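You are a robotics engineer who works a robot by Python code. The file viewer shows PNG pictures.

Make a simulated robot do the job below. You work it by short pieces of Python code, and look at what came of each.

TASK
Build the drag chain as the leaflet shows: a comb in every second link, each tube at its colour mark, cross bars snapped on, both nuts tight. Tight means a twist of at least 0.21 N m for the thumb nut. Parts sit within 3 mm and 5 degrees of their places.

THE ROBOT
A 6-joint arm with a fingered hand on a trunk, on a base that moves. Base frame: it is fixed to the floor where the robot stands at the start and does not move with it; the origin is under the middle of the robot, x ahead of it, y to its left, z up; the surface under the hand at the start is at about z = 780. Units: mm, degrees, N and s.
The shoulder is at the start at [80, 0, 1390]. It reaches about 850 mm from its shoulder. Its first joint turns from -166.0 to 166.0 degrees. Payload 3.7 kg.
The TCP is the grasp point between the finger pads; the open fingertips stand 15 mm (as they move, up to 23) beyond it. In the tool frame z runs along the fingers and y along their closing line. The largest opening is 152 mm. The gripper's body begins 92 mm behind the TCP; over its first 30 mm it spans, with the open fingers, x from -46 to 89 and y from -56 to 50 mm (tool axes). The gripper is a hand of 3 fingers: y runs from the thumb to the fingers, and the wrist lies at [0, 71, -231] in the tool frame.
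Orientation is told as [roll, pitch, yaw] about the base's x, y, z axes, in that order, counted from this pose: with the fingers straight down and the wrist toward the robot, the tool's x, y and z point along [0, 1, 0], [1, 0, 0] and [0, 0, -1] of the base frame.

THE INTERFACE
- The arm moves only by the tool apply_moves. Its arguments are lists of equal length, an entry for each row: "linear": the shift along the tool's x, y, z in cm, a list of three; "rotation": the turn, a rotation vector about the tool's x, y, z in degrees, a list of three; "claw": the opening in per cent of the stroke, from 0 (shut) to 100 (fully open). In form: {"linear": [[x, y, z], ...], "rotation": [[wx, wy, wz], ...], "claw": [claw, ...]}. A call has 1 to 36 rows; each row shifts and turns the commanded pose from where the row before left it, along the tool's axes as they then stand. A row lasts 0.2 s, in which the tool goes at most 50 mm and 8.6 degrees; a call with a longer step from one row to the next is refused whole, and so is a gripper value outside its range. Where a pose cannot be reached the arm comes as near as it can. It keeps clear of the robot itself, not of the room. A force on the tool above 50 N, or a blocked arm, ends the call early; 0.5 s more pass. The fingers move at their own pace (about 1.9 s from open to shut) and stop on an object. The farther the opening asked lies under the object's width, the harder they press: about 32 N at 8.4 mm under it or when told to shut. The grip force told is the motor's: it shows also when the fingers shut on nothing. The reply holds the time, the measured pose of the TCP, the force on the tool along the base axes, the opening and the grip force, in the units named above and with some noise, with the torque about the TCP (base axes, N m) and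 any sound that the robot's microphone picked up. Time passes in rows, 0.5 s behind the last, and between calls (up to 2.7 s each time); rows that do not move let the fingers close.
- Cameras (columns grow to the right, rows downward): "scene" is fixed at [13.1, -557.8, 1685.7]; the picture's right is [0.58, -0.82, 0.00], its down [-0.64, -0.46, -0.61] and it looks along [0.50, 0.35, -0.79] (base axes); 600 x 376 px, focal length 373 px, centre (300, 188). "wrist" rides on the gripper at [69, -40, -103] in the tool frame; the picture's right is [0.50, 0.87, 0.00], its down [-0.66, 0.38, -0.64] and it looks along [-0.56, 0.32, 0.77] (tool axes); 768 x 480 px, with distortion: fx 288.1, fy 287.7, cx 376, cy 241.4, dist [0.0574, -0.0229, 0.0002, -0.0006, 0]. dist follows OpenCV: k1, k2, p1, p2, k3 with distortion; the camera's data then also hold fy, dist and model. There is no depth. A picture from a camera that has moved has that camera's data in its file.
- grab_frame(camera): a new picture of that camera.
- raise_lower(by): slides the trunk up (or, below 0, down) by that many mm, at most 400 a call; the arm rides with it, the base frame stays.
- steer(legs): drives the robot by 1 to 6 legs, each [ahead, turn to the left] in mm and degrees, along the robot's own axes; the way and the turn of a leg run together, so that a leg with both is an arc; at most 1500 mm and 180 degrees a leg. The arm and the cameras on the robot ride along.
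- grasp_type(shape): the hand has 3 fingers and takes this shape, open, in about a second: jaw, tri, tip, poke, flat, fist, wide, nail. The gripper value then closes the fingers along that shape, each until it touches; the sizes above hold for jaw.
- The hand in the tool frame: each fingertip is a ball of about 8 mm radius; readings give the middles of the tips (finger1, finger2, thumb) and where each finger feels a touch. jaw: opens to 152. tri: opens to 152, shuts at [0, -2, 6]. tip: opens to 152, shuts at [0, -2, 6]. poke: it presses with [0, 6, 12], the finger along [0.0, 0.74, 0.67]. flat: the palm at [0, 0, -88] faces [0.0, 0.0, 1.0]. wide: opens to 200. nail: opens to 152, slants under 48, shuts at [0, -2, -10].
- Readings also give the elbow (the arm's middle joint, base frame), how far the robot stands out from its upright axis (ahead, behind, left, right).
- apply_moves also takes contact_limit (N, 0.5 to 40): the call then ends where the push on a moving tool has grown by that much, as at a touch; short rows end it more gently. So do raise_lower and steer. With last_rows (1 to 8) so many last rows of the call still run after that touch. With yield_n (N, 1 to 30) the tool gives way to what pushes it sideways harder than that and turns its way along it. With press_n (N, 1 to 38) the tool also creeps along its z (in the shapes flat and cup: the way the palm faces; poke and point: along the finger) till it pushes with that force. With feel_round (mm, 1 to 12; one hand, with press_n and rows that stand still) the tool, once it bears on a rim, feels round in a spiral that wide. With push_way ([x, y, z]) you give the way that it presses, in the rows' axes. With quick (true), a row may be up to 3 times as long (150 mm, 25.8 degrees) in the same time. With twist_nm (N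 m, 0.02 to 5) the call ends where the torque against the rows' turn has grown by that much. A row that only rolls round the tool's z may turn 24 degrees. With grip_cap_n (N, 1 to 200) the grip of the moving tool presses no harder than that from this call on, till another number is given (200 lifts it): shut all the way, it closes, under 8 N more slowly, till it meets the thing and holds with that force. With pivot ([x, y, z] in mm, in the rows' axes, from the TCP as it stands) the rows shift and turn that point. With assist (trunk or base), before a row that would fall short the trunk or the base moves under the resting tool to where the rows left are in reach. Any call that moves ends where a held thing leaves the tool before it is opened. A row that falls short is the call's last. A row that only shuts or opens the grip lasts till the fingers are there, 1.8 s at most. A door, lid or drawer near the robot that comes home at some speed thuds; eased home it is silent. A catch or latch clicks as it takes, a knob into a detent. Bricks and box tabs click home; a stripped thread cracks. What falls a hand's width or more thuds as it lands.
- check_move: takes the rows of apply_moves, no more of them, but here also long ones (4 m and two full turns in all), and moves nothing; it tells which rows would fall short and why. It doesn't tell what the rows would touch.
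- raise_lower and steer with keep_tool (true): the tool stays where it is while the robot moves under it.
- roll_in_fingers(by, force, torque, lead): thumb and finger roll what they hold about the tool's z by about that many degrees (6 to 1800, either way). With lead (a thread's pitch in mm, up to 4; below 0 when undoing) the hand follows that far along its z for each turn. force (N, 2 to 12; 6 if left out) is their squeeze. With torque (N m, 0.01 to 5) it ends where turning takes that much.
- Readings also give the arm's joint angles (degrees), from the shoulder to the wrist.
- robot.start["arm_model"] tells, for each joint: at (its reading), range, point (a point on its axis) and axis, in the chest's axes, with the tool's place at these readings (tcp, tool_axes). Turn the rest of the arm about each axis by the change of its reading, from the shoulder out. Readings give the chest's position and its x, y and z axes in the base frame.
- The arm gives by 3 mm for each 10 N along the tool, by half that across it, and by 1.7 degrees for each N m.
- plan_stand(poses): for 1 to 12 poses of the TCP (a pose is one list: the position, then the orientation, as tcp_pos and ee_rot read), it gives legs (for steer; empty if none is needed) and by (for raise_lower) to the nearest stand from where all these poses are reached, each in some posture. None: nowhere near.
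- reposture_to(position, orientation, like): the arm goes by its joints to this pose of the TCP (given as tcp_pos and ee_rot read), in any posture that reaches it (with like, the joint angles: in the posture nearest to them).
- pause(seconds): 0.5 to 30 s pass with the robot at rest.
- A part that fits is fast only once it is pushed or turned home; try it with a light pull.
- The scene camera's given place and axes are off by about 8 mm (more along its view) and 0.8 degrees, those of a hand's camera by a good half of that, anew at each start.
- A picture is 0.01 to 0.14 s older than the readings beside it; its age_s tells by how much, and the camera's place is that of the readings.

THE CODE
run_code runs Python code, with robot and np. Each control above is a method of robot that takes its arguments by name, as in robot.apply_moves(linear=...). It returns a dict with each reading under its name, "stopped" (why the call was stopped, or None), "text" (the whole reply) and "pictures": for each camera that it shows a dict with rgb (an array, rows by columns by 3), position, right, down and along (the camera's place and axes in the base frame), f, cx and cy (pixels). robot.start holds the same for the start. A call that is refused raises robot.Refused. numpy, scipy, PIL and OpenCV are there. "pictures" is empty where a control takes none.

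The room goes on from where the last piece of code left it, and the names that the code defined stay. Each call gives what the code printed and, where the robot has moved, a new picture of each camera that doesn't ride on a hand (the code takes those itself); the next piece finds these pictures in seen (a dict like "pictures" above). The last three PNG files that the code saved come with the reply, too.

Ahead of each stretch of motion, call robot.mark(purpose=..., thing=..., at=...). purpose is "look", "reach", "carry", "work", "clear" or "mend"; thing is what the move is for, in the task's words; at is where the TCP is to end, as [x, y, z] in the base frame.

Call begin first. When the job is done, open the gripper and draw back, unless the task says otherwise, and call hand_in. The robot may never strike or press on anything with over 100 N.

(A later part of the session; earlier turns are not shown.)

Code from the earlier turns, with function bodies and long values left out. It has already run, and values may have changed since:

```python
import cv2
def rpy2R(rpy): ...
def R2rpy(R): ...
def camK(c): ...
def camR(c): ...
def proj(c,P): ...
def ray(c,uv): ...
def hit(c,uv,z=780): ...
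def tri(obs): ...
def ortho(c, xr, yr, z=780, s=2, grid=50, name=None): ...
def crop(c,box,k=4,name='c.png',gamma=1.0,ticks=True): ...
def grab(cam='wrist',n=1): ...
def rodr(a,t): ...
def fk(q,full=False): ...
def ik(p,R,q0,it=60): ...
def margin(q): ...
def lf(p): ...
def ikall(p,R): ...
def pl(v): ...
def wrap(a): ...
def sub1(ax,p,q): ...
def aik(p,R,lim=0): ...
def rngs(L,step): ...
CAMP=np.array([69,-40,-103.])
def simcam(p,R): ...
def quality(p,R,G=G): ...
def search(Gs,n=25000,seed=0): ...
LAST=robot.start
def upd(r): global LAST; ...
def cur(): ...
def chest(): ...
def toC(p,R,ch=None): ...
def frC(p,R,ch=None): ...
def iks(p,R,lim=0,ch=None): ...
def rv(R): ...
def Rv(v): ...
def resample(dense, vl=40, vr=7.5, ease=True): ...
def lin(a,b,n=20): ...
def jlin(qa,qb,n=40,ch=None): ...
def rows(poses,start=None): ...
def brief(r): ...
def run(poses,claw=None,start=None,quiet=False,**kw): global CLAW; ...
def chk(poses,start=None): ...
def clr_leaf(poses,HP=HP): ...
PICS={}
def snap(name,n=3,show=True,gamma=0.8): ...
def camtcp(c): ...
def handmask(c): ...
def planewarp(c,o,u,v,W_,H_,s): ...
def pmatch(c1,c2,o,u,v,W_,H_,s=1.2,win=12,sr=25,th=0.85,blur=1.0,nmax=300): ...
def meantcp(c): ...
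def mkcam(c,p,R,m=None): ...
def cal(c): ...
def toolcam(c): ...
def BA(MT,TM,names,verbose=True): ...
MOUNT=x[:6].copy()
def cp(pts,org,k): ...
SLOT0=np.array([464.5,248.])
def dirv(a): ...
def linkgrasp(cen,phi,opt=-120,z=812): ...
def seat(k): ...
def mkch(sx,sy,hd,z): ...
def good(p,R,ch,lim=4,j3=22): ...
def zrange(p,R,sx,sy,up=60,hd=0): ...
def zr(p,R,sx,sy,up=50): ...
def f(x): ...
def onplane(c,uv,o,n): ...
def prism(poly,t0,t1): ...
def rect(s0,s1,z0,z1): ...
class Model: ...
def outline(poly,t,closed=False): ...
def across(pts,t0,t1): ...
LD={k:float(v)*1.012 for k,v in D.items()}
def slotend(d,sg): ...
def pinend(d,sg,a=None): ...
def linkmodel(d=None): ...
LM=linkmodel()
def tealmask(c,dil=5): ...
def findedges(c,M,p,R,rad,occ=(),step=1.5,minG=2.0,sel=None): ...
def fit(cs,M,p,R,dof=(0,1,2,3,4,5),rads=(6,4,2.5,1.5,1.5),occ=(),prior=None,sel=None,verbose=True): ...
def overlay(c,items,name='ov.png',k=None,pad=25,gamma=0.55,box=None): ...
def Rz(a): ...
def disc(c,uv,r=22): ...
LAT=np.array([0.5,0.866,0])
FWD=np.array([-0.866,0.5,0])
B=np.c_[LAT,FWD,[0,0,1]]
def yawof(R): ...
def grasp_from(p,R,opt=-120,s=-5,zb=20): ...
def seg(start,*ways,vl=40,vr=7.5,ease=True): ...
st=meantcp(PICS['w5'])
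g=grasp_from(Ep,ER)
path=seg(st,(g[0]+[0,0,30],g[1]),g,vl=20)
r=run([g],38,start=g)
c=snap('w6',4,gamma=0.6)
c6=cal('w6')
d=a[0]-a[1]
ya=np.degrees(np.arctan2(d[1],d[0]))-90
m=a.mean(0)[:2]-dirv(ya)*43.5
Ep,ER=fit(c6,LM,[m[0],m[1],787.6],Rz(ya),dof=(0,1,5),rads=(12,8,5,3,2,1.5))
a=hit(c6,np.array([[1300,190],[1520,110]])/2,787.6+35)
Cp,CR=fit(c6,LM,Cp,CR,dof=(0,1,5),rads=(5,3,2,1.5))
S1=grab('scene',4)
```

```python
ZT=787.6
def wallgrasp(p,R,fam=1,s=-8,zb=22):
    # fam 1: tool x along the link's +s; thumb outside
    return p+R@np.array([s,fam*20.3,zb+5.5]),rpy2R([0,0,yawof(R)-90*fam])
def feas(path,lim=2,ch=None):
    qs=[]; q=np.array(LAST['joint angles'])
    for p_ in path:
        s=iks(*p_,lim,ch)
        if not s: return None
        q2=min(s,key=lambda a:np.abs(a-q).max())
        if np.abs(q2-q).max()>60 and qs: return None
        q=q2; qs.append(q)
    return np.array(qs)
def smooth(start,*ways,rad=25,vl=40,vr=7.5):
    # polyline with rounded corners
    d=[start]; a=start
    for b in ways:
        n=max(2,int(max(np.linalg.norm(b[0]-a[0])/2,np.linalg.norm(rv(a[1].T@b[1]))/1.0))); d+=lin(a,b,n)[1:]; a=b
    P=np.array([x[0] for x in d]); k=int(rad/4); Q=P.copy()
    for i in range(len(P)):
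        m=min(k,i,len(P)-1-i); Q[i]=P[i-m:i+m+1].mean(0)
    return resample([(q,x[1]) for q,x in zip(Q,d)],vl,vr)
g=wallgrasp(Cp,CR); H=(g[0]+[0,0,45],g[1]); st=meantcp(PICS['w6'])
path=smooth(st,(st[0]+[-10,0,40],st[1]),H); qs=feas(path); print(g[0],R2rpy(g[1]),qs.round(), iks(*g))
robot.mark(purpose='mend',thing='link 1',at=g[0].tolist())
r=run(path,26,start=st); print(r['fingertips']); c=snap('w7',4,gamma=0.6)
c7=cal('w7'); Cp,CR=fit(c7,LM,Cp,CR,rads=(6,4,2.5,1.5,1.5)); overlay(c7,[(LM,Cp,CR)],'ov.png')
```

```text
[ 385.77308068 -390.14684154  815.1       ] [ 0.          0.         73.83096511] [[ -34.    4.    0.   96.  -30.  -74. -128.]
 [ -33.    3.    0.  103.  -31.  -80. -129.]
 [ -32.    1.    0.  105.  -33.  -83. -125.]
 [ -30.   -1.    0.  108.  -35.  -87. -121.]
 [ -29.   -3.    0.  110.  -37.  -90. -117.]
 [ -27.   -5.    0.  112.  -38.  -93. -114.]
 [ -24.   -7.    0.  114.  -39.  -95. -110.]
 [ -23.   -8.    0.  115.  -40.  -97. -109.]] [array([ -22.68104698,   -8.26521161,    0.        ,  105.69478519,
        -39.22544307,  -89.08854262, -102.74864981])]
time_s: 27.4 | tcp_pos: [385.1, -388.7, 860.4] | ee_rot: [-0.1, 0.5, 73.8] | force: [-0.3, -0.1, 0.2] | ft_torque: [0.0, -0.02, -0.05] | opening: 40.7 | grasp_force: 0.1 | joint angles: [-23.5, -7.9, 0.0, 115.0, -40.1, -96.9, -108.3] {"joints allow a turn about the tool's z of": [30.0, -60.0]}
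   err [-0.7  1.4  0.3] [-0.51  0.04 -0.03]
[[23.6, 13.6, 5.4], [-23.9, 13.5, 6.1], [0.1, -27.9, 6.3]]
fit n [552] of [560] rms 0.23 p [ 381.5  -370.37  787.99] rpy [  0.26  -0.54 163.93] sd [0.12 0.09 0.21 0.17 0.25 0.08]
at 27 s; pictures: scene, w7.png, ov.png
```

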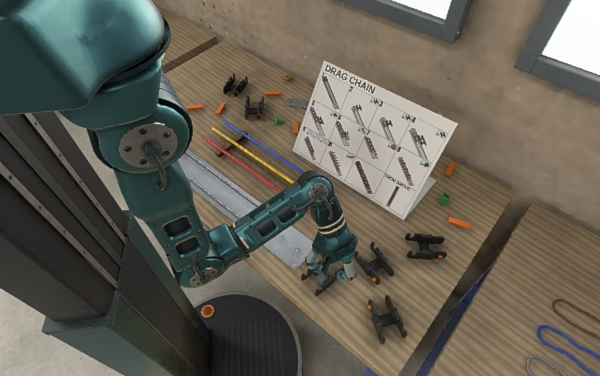

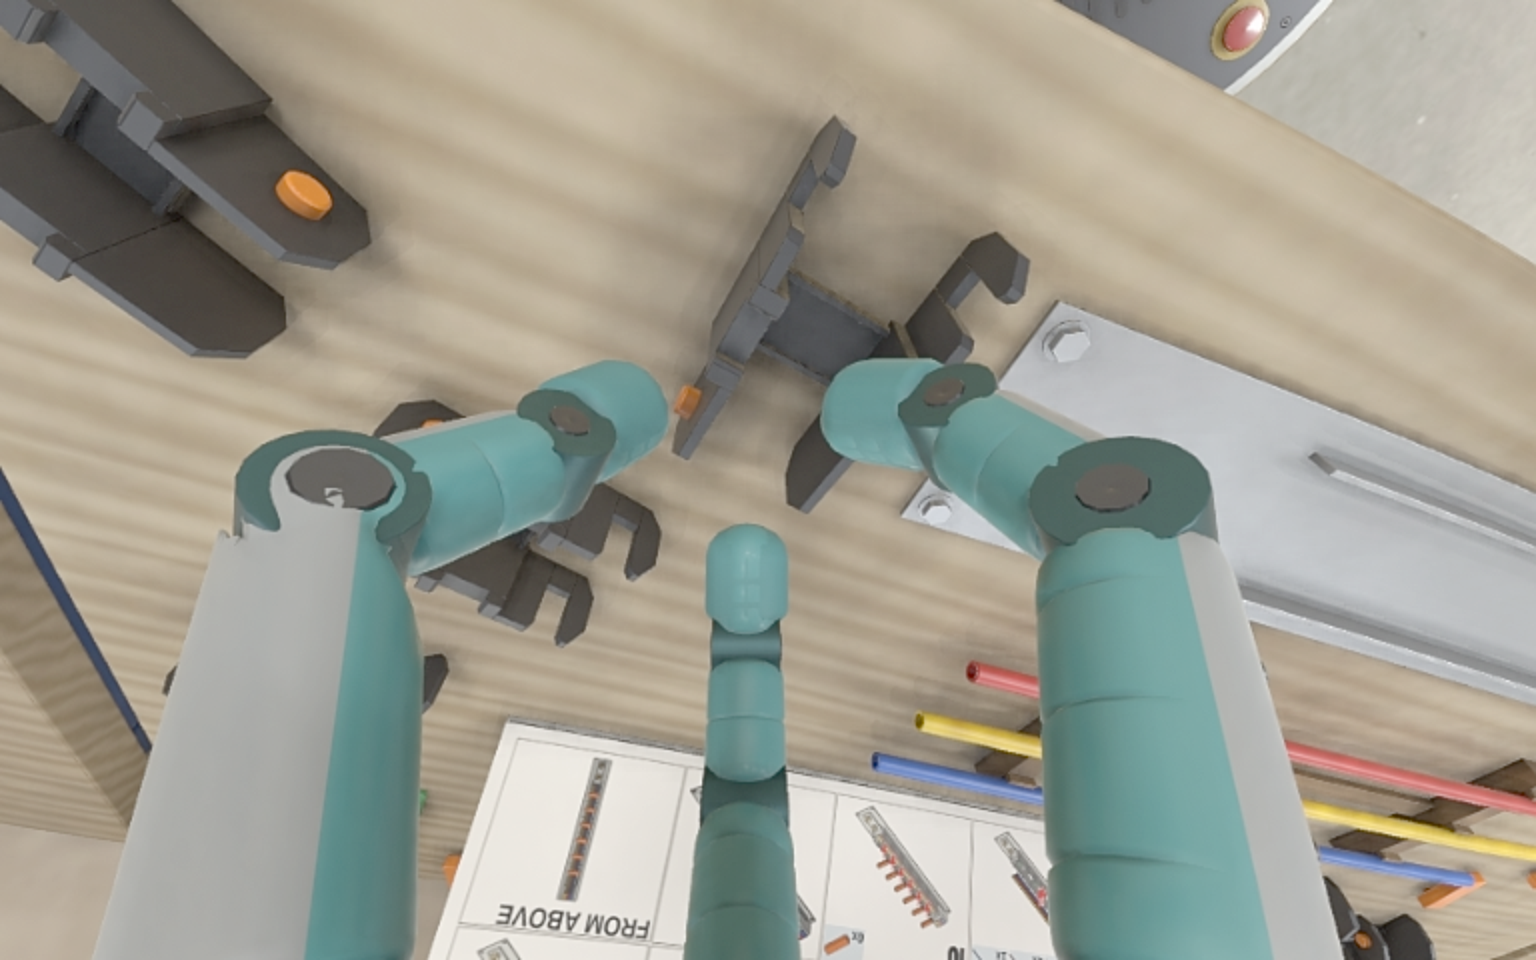

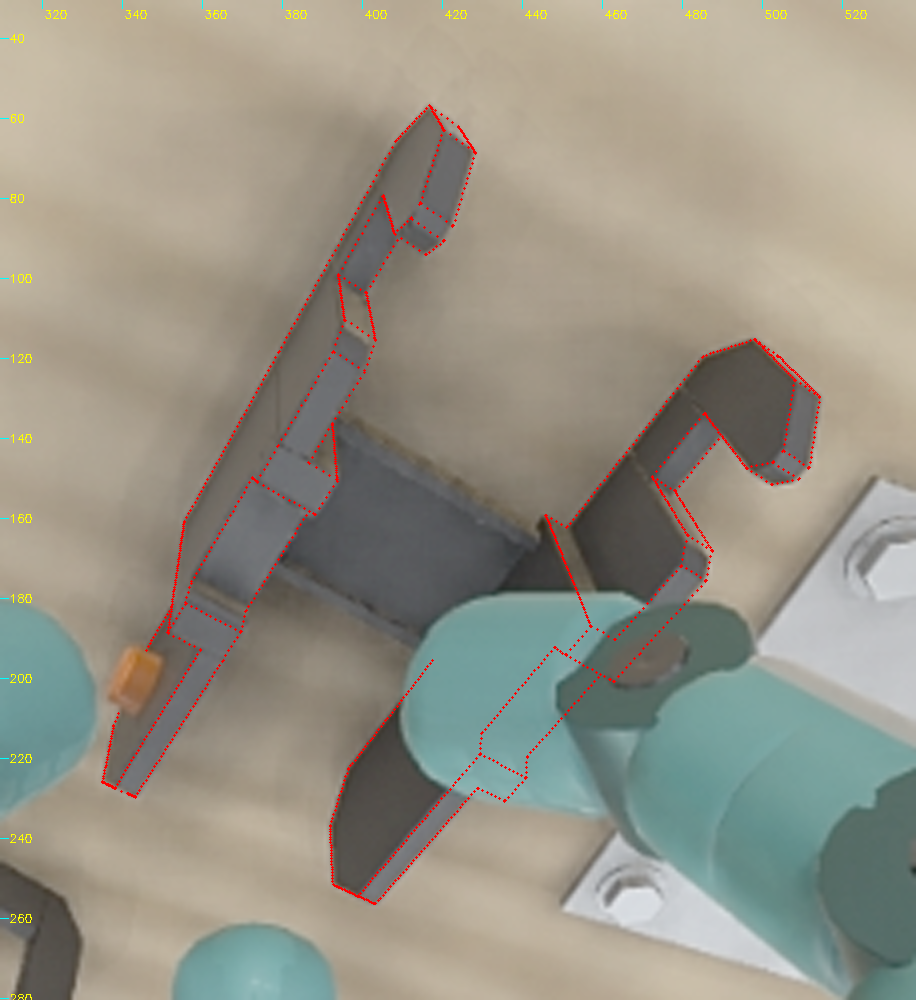

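```python
st=meantcp(PICS['w7']); Cp,CR=fit(c7,LM,Cp,Rz(yawof(CR)),dof=(0,1,2,5),rads=(2,1.5))
g=wallgrasp(Cp,CR); g=(g[0]+CR@np.array([0,-0.7,0]),g[1])
path=seg(st,(g[0]+[0,0,25],g[1]),g,vl=18)
r=run(path,30,start=st)
r=run([g],0,start=g,grip_cap_n=18); print(r['text'])
c=snap('w8',4,gamma=0.6)
```

```text
fit n [557] of [565] rms 0.24 p [ 381.69 -370.33  787.89] rpy [  0.     0.   163.88] sd [0.07 0.08 0.2  0.07]
time_s: 28.7 | tcp_pos: [386.6, -390.0, 814.6] | ee_rot: [0.2, 0.1, 73.7] | force: [-0.5, 0.8, -0.5] | ft_torque: [0.0, 0.04, 0.01] | opening: 47.0 | grasp_force: 0.0 | joint angles: [-22.8, -8.1, 0.0, 105.5, -39.3, -89.2, -102.6] {"joints allow a turn about the tool's z of": [40.0, -60.0]}
   err [ 2.7  1.4 -0.8] [-0.04  0.22 -0.18]
time_s: 30.6 | tcp_pos: [386.5, -389.9, 814.9] | ee_rot: [0.2, 0.1, 73.7] | force: [0.4, 0.4, -0.9] | ft_torque: [0.01, -0.02, -0.02] | opening: 12.5 | grasp_force: 6.4 | joint angles: [-22.8, -8.1, 0.0, 105.6, -39.4, -89.2, -102.6] {'mean force': [0.03, 0.12, 0.12], 'touch': [None, [-9.3, -1.8, 6.3], [-0.6, -10.9, 6.1]], "joints allow a turn about the tool's z of": [40.0, -60.0]}
   err [ 2.6  1.5 -0.5] [-0.04  0.22 -0.18]
time_s: 30.6
tcp_pos: [386.5, -389.9, 814.9]
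ee_rot: [0.2, 0.1, 73.7]
force: [0.4, 0.4, -0.9]
mean force: [0.03, 0.12, 0.12]
ft_torque: [0.01, -0.02, -0.02]
opening: 12.5
grasp_force: 6.4
shape: jaw
fingertips: [[12.0, 7.0, 5.0], [-9.1, 5.0, 6.8], [-0.6, -18.2, 5.9]]
touch: [-, [-9.3, -1.8, 6.3], [-0.6, -10.9, 6.1]]
joint angles: [-22.8, -8.1, 0.0, 105.6, -39.4, -89.2, -102.6]
elbow: [172.5, -205.0, 1047.5]
joints allow a turn about the tool's z of: [40.0, -60.0]
trunk travel left (down, up): [-750.0, 90.0]
robot x, y, heading: [128.7, -152.6, -49.4]
stands out: [401.0, 268.0, 304.0, 304.0]
chest position: [130.2, -149.8, 1389.2]
chest axes: [[0.6527, -0.7577, 0.0], [0.7577, 0.6527, -0.0001], [0.0, 0.0001, 1.0]]
at 31 s; pictures: scene, w8.png
```

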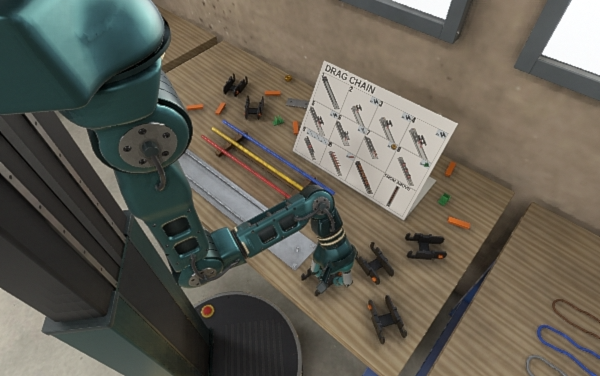

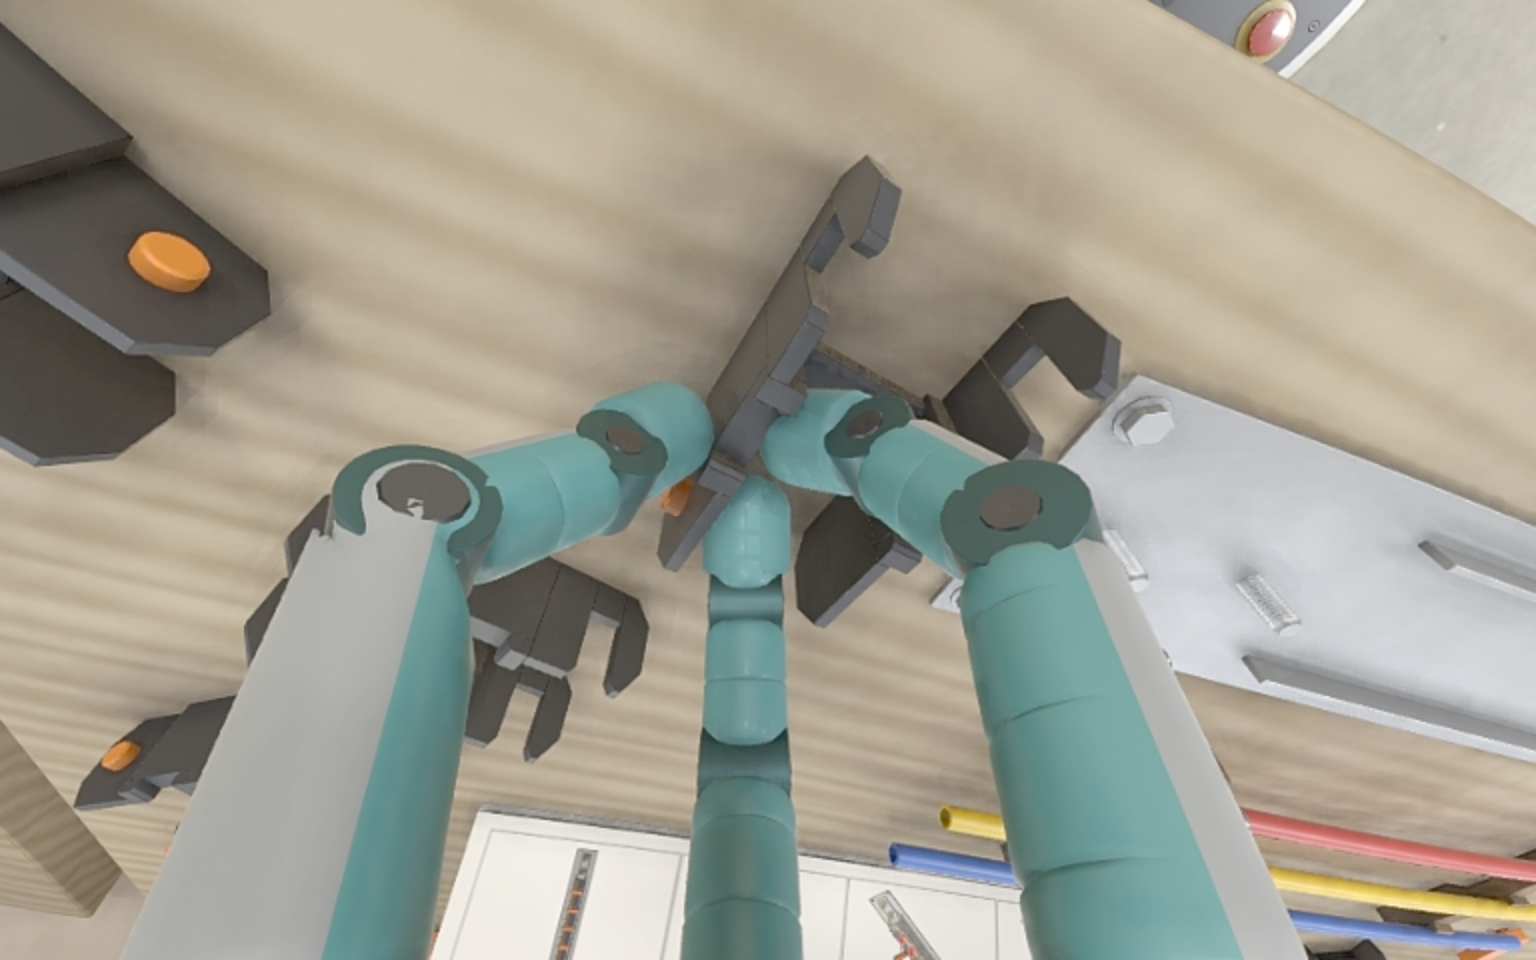

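```python
def ft(r): print('  tips',r['fingertips'],'touch',r.get('touch'),'grip',r['grasp_force'],'open',r['opening'])
def inhand(name,M,p,R,**kw):
    c=toolcam(PICS[name]); return fit(c,M,p,R,**kw)
def rel(a,b): return a[1].T@(b[0]-a[0]),a[1].T@b[1]
def comp(a,b): return a[0]+a[1]@b[0],a[1]@b[1]
def inv(a): return -a[1].T@a[0],a[1].T
h0=rel(g,(Cp,CR)); print(h0[0])
h=inhand('w8',LM,*h0,rads=(10,6,4,2.5,1.5,1.5)); print(rv(h0[1].T@h[1]))
r=upd(robot.pause(seconds=1.0)); ft(r)
c=snap('w8b',4,show=False); h=inhand('w8b',LM,*h); print(rv(h0[1].T@h[1]))
overlay(toolcam(PICS['w8b']),[(LM,*h)],'ov.png')
```

```text
[ 8.  19.6 27.5]
fit n [461] of [481] rms 0.25 p [ 9.56 18.7  27.6 ] rpy [-1.7998e+02  3.2000e-01 -4.0000e-02] sd [0.09 0.09 0.14 0.14 0.18 0.07]
[ 0.02036582 -0.32391186  0.04374908]
  tips [[6.2, 3.6, 3.3], [-6.1, 2.8, 5.1], [-0.1, -16.3, 6.7]] touch [[3.5, 0.3, 4.9], [-3.7, 0.1, 4.8], [0.0, -11.0, 5.7]] grip 18.2 open 10.2
fit n [449] of [476] rms 0.24 p [10.16 18.79 25.76] rpy [178.24  -0.41   0.45] sd [0.09 0.08 0.14 0.15 0.18 0.07]
[-1.75371379  0.4159091  -0.44242624]
at 32 s; pictures: scene, ov.png
```

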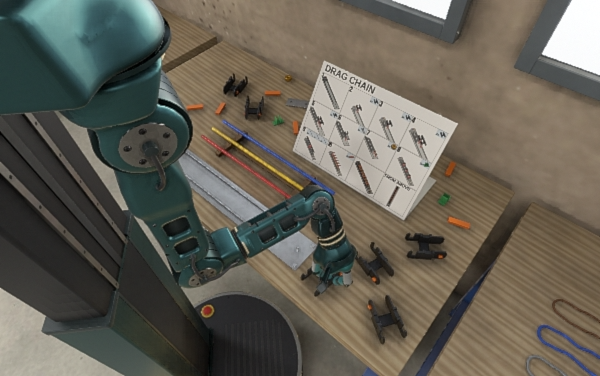

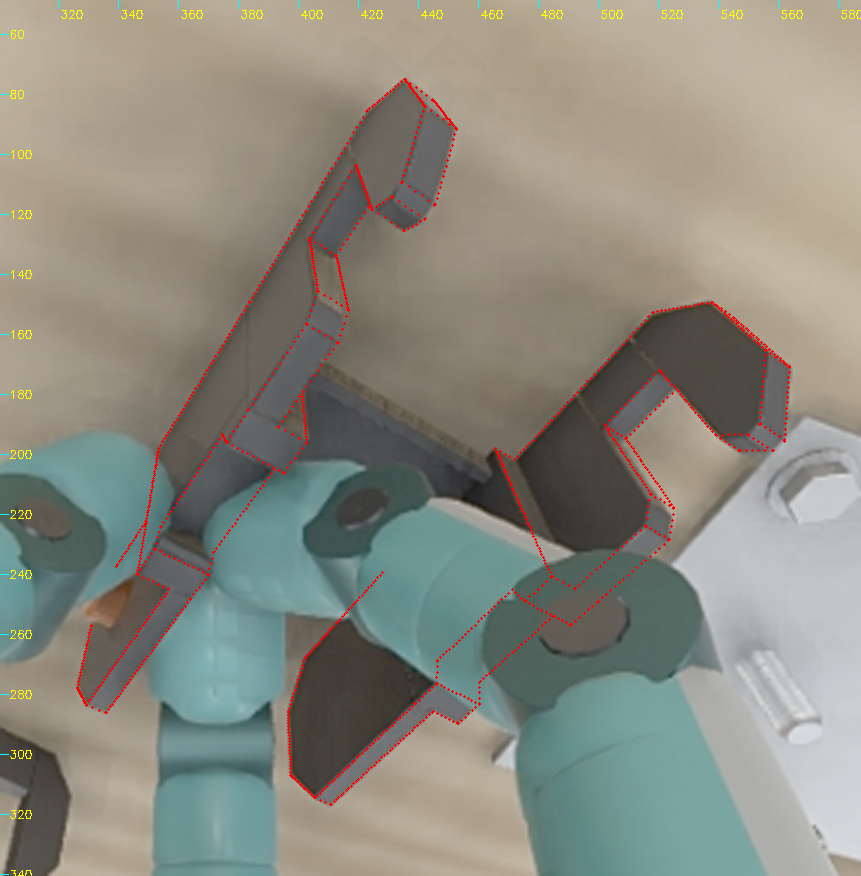

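```python
def bracket0(d=None,rib=None,ribs=True):
    d=d or LD; a,Wi,Wo,H,to=[d[k] for k in 'a Wi Wo H to'.split()]; so=[];ed=[]
    for sg in (1,-1):
        s_,e_=slotend(d,sg); so+=s_+[prism(rect(-44,a,0,H),sg*Wi,sg*Wo)]; ed+=e_
        ed+=outline([(-15,H),(a,H),(a,0)],sg*Wi)+outline([(-43,H),(a,H)],sg*Wo)+across([(a,H)],sg*Wi,sg*(Wo-to))
    so.append(prism(rect(-44,-15.5,0,H),-Wi,Wi))
    return Model(so,ed)
BM=bracket0()
p0=np.r_[SLOT0+dirv(85)*35,790.6]
for n in ('w0','w1'):
    B0=fit(cal(n),BM,p0,Rz(-95),dof=(0,1,2,5),rads=(4,2.5,1.5,1.5),prior=[9,9,2,1,1,1]); overlay(cal(n),[(BM,*B0)],'ov_'+n+'.png',gamma=0.9,pad=40)
# rail ribs and plate in w5..w8
c=cal('w8b'); crop(c,(540,170,768,400),5,'c.png',1.0)
```

```text
fit n [348] of [363] rms 0.28 p [468.29 285.89 792.65] rpy [  0.     0.   -95.99] sd [0.62 0.15 1.04 0.21]
fit n [283] of [294] rms 0.32 p [469.12 284.52 791.78] rpy [  0.     0.   -96.23] sd [0.35 0.11 0.9  0.19]
at 32 s; pictures: ov_w0.png, ov_w1.png, c.png
```

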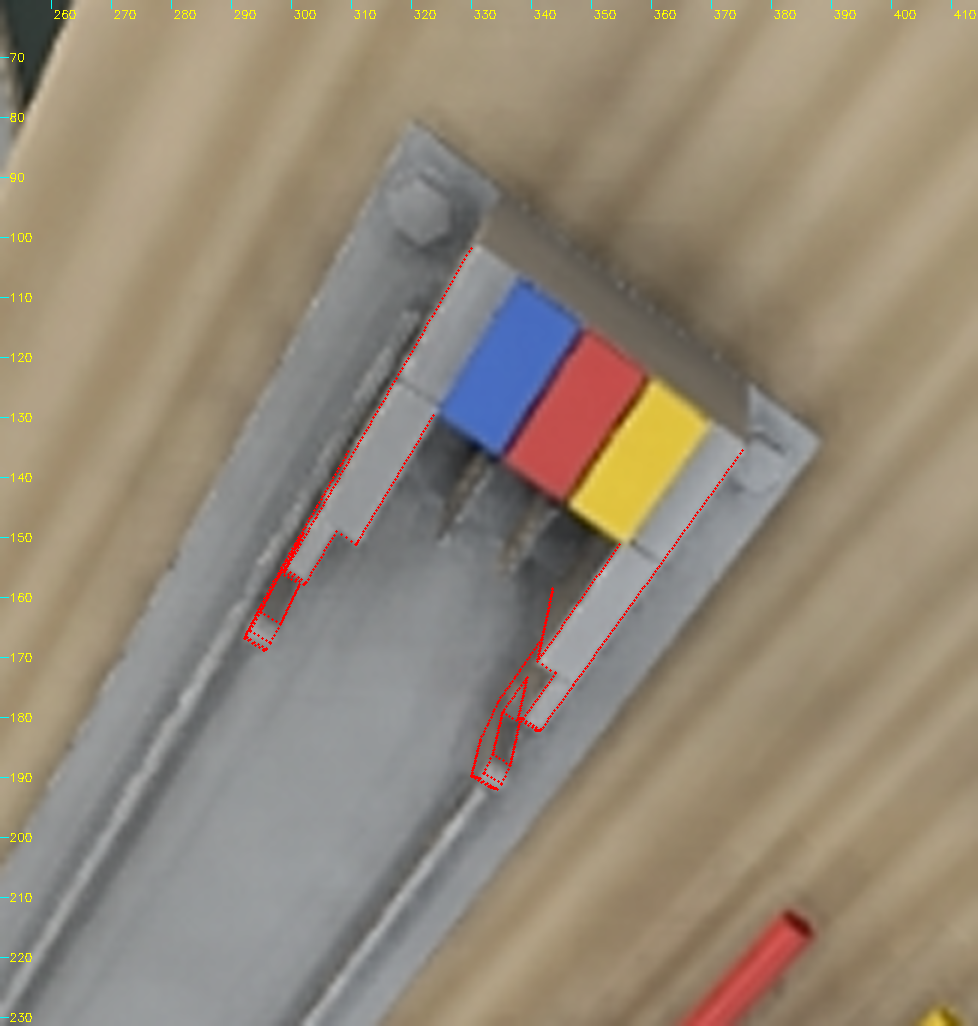

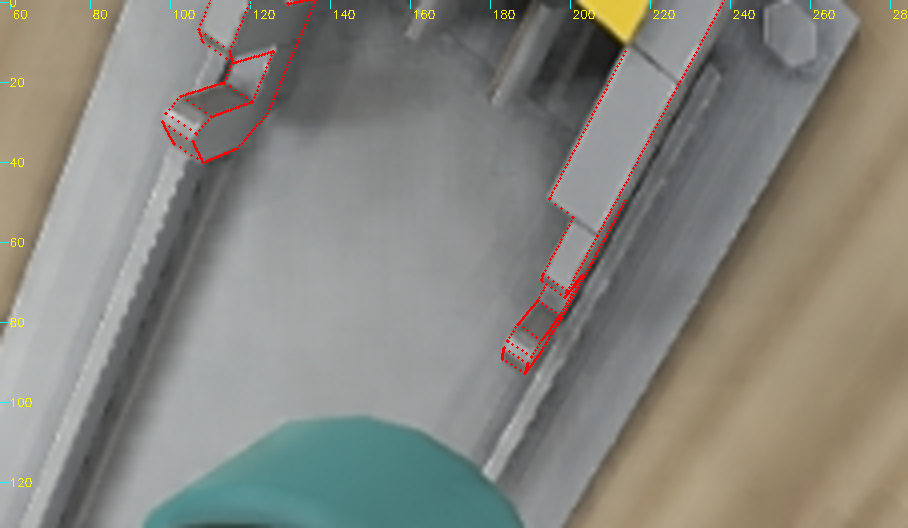

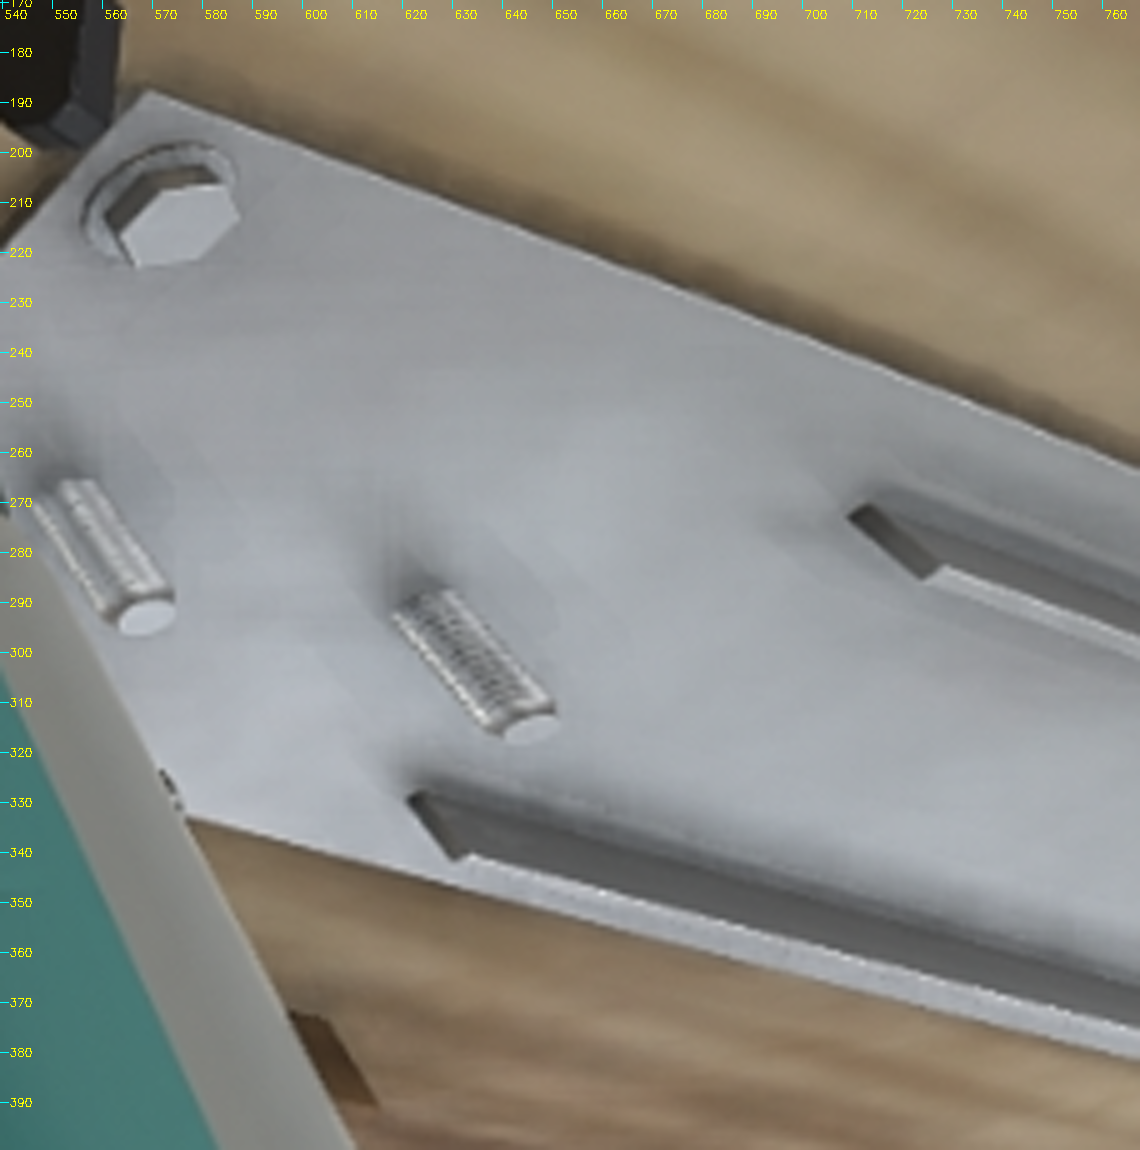

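```python
c8,c7,c6,c5=cal('w8b'),cal('w7'),cal('w6'),cal('w5')
k8=lambda u: cp(u,(540,170),5); k2=lambda u: cp(u,(0,0),2)
s2=tri([(c8,k8([146,617])),(c6,k2([1407,446])),(c5,k2([1213,326]))]); s1=tri([(c8,k8([530,728])),(c6,k2([1379,588]))]); print(s1,s2)
print(tri([(c8,k8([930,572])),(c6,k2([1458,583])),(c7,k2([1335,470]))]))
print('rib ends top', hit(c8,k8([[940,567],[922,578],[470,854],[455,862]]),801).round(1),'foot',hit(c8,k8([[868,503],[847,517],[420,790],[406,798]]),791).round(1))
d=np.array([468.7,285])-s2[0][:2]; RAILYAW=np.degrees(np.arctan2(-d[1],-d[0])); print(RAILYAW,np.linalg.norm(d))
ZR=791.3
B0=(np.array([468.7,285,ZR]),Rz(RAILYAW)); P_=70.0
def seatpose(k): return comp(B0,(np.array([P_*k,0,0]),np.eye(3)))
T=comp(seatpose(1),inv(h)); print(T[0],R2rpy(T[1]),iks(*T))
st=meantcp(PICS['w8b'])
pre=(T[0]+[0,0,50]+B0[1]@np.array([22,0,0]),T[1])
up=(st[0]+[0,0,55],st[1])
path=smooth(st,up,(np.array([410,-300,880]),rpy2R([0,0,92])),(np.array([440,-50,880]),rpy2R([0,0,145])),pre,vl=42); qs=feas(path); print(len(path),qs.round())
k=chk(path,st)
```

```text
(array([ 413.56202031, -217.80951093,  807.0873979 ]), [0.02, 0.02]) (array([ 406.93383205, -273.48614345,  807.51823083]), [0.29, 0.36, 0.6])
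(array([ 385.71788067, -181.23431627,  796.51570559]), [1.71, 2.32, 1.07])
rib ends top [[ 383.6 -186.4  801. ]
 [ 385.6 -186.6  801. ]
 [ 444.9 -192.5  801. ]
 [ 447.  -192.9  801. ]] foot [[ 383.4 -186.   791. ]
 [ 385.8 -186.3  791. ]
 [ 444.7 -192.8  791. ]
 [ 446.9 -193.3  791. ]]
-96.31101954916741 561.8912990321791
[479.96756628 223.88642927 817.55159231] [  0.4228082    1.75207456 174.13790834] [array([-112.85000232,   43.71449967,    0.        ,   26.61653891,
        -44.99190336,  -62.22586874,  -91.74412618])]
18 [[ -23.   -8.    0.  110.  -39.  -93. -105.]
 [ -25.   -8.    0.  117.  -40.  -99. -110.]
 [ -33.  -10.    0.  120.  -40. -100. -110.]
 [ -42.  -11.    0.  122.  -41. -102. -109.]
 [ -51.  -12.    0.  123.  -41. -103. -108.]
 [ -60.  -12.    0.  123.  -41. -103. -107.]
 [ -68.  -11.    0.  123.  -41. -104. -107.]
 [ -76.  -10.    0.  121.  -41. -104. -107.]
 [ -82.   -8.    0.  119.  -41. -104. -107.]
 [ -88.   -5.    0.  117.  -41. -103. -109.]
 [ -93.   -2.    0.  114.  -40. -101. -110.]
 [ -97.    2.    0.  109.  -40. -100. -111.]
 [-101.    6.    0.  103.  -40.  -98. -110.]
 [-105.   11.    0.   96.  -40.  -95. -110.]
 [-107.   17.    0.   88.  -40.  -92. -110.]
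 [-109.   22.    0.   78.  -39.  -87. -110.]
 [-111.   29.    0.   67.  -39.  -81. -109.]
 [-112.   32.    0.   60.  -39.  -78. -108.]]
check: every row is in reach
fingertips at the last pose, as now bent (base frame): [[471.0, 197.0, 867.0], [473.0, 208.0, 866.0], [491.0, 201.0, 866.0]]
at 32 s; pictures: scene
```

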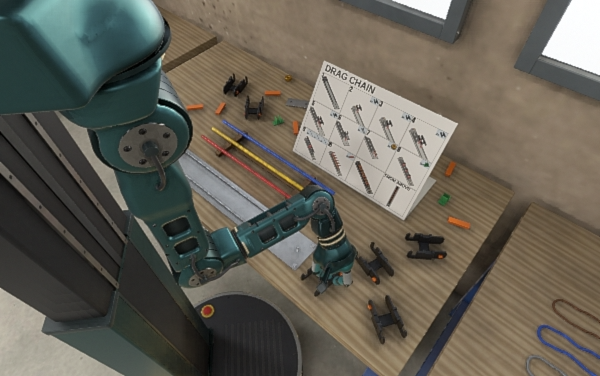

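```python
robot.mark(purpose='carry',thing='link 1',at=T[0].tolist())
pre=(T[0]+[0,0,90],T[1])
path=smooth(st,up,(np.array([415,-300,882]),rpy2R([0,0,95])),(np.array([445,-50,895]),rpy2R([0,0,148])),pre,vl=42); qs=feas(path); print(len(path),np.abs(qs).max(0).round())
r=run(path,0,start=st); ft(r)
if not r['stopped']:
    r=upd(robot.raise_lower(by=-42)); brief(r); r=upd(robot.pause(seconds=0.5)); brief(r)
c=snap('w9',4,gamma=0.7)
h=inhand('w9',LM,*h,rads=(6,4,2.5,1.5,1.5))
```

```text
19 [113.  37.   0. 124.  41. 104. 116.]
time_s: 36.0 | tcp_pos: [479.6, 224.8, 912.2] | ee_rot: [0.0, 1.8, 174.4] | force: [-0.3, -0.2, -0.1] | ft_torque: [0.01, 0.0, -0.01] | opening: 11.0 | grasp_force: 17.9 | joint angles: [-112.9, 36.3, 0.0, 62.7, -38.9, -83.5, -111.5] {'touch': [[3.4, -0.2, 4.7], [-3.7, 0.2, 4.8], [0.1, -10.9, 6.0]], "joints allow a turn about the tool's z of": [50.0, -50.0]}
   err [-0.4  0.9  4.6] [ 0.42 -0.09  0.28]
  tips [[6.2, 3.6, 3.3], [-6.1, 2.8, 5.1], [-0.1, -16.3, 6.7]] touch [[3.4, -0.2, 4.7], [-3.7, 0.2, 4.8], [0.1, -10.9, 6.0]] grip 17.9 open 11.0
time_s: 37.1 | tcp_pos: [478.8, 224.0, 871.1] | ee_rot: [-0.1, 1.8, 174.4] | force: [-0.5, -0.3, -0.1] | ft_torque: [0.03, -0.04, 0.0] | opening: 11.2 | grasp_force: 18.1 | joint angles: [-113.0, 36.1, 0.0, 63.1, -38.9, -83.6, -111.6] {'touch': [[3.8, -0.3, 5.3], [-3.6, -0.5, 4.7], [0.1, -10.6, 4.9]]}
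time_s: 37.6 | tcp_pos: [479.1, 224.2, 871.1] | ee_rot: [-0.1, 1.8, 174.4] | force: [-0.5, -0.3, -0.8] | ft_torque: [0.02, -0.02, 0.03] | opening: 11.3 | grasp_force: 17.8 | joint angles: [-112.9, 36.1, 0.0, 63.1, -38.9, -83.5, -111.5] {'mean force': [-0.03, 0.08, -1.1], 'touch': [[4.8, 0.6, 4.5], [-4.4, 0.4, 5.8], [0.4, -11.0, 5.2]]}
fit n [444] of [476] rms 0.26 p [ 9.7  18.58 26.2 ] rpy [178.97  -1.17   0.2 ] sd [0.09 0.09 0.14 0.13 0.18 0.06]
at 38 s; pictures: scene, w9.png
```

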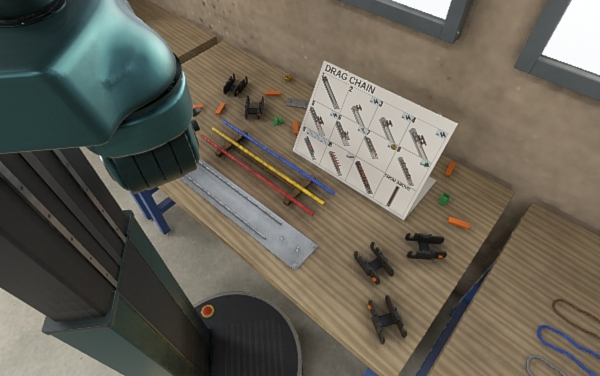

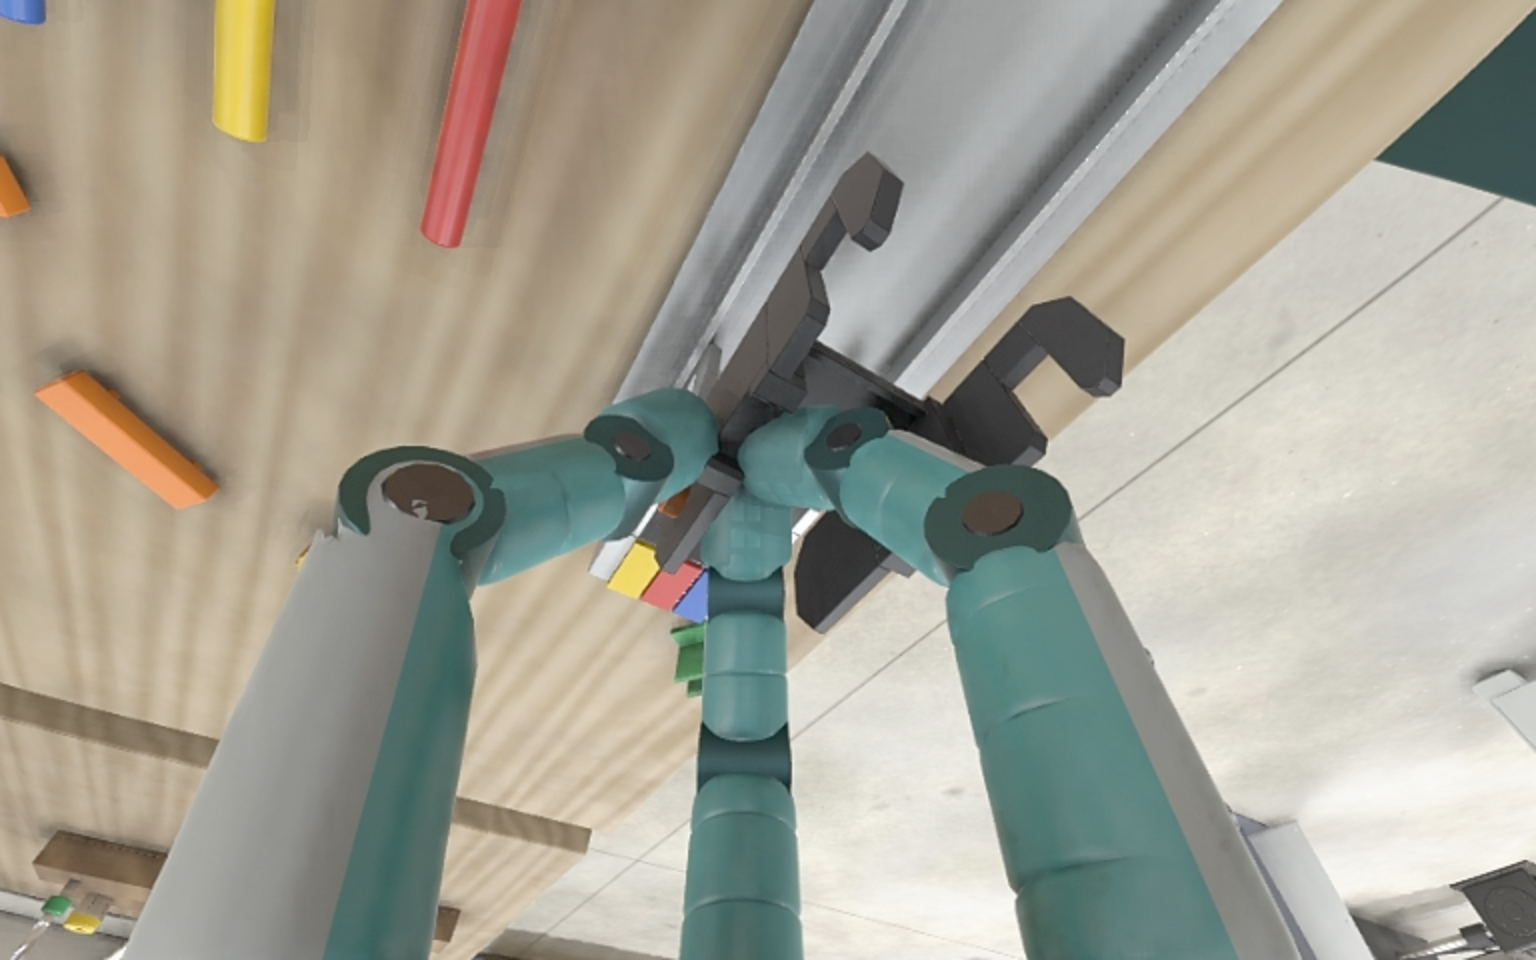

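```python
c0=cal('w0')
def loc(T,P): return (np.atleast_2d(P)-T[0])@T[1]
k7=lambda u: cp(u,(280,70),7)
print('plate',loc(B0,hit(c0,k7([[288,78],[763,452]]),ZR)).round(1), loc(B0,hit(c8,k8([[150,88],[1138,470],[195,818],[800,995]]),ZR)).round(1))
print('marks',loc(B0,hit(c0,k7([[412,262],[484,318],[563,378],[634,430],[316,415],[390,472],[465,522],[538,572],[365,222],[675,455]]),ZR+35.3)).round(1))
print('ribs',loc(B0,hit(c8,k8([[940,567],[922,578],[470,854],[455,862]]),801)).round(1))
c9=cal('w9')
print('marks9',loc(B0,hit(c9,k2([[607,587],[641,604],[674,617],[637,540],[590,570]]),ZR+35.3)).round(1))
crop(c9,(300,0,660,230),5,'c.png',1.3)
crop(c9,(280,160,430,330),7,'c2.png',0.8)
```

```text
plate [[-45.2 -46.9   0. ]
 [-44.5  47.2   0. ]] [[596.4 -48.4   0. ]
 [453.1 -48.    0. ]
 [501.8  45.3   0. ]
 [371.4  50.3   0. ]]
marks [[-44.3 -19.8  35.3]
 [-44.2  -7.1  35.3]
 [-44.1   7.3  35.3]
 [-44.3  20.5  35.3]
 [-16.7 -20.2  35.3]
 [-16.   -6.6  35.3]
 [-16.4   7.2  35.3]
 [-16.6  21.1  35.3]
 [-44.8 -28.1  35.3]
 [-45.   27.9  35.3]]
ribs [[477.9 -32.7   9.7]
 [477.9 -30.8   9.7]
 [477.2  28.8   9.7]
 [477.4  31.    9.7]]
marks9 [[-48.9  17.8  35.3]
 [-51.1   2.7  35.3]
 [-51.4 -11.8  35.3]
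 [-19.6  18.3  35.3]
 [-43.4  26.8  35.3]]
at 38 s; pictures: c.png, c2.png
```

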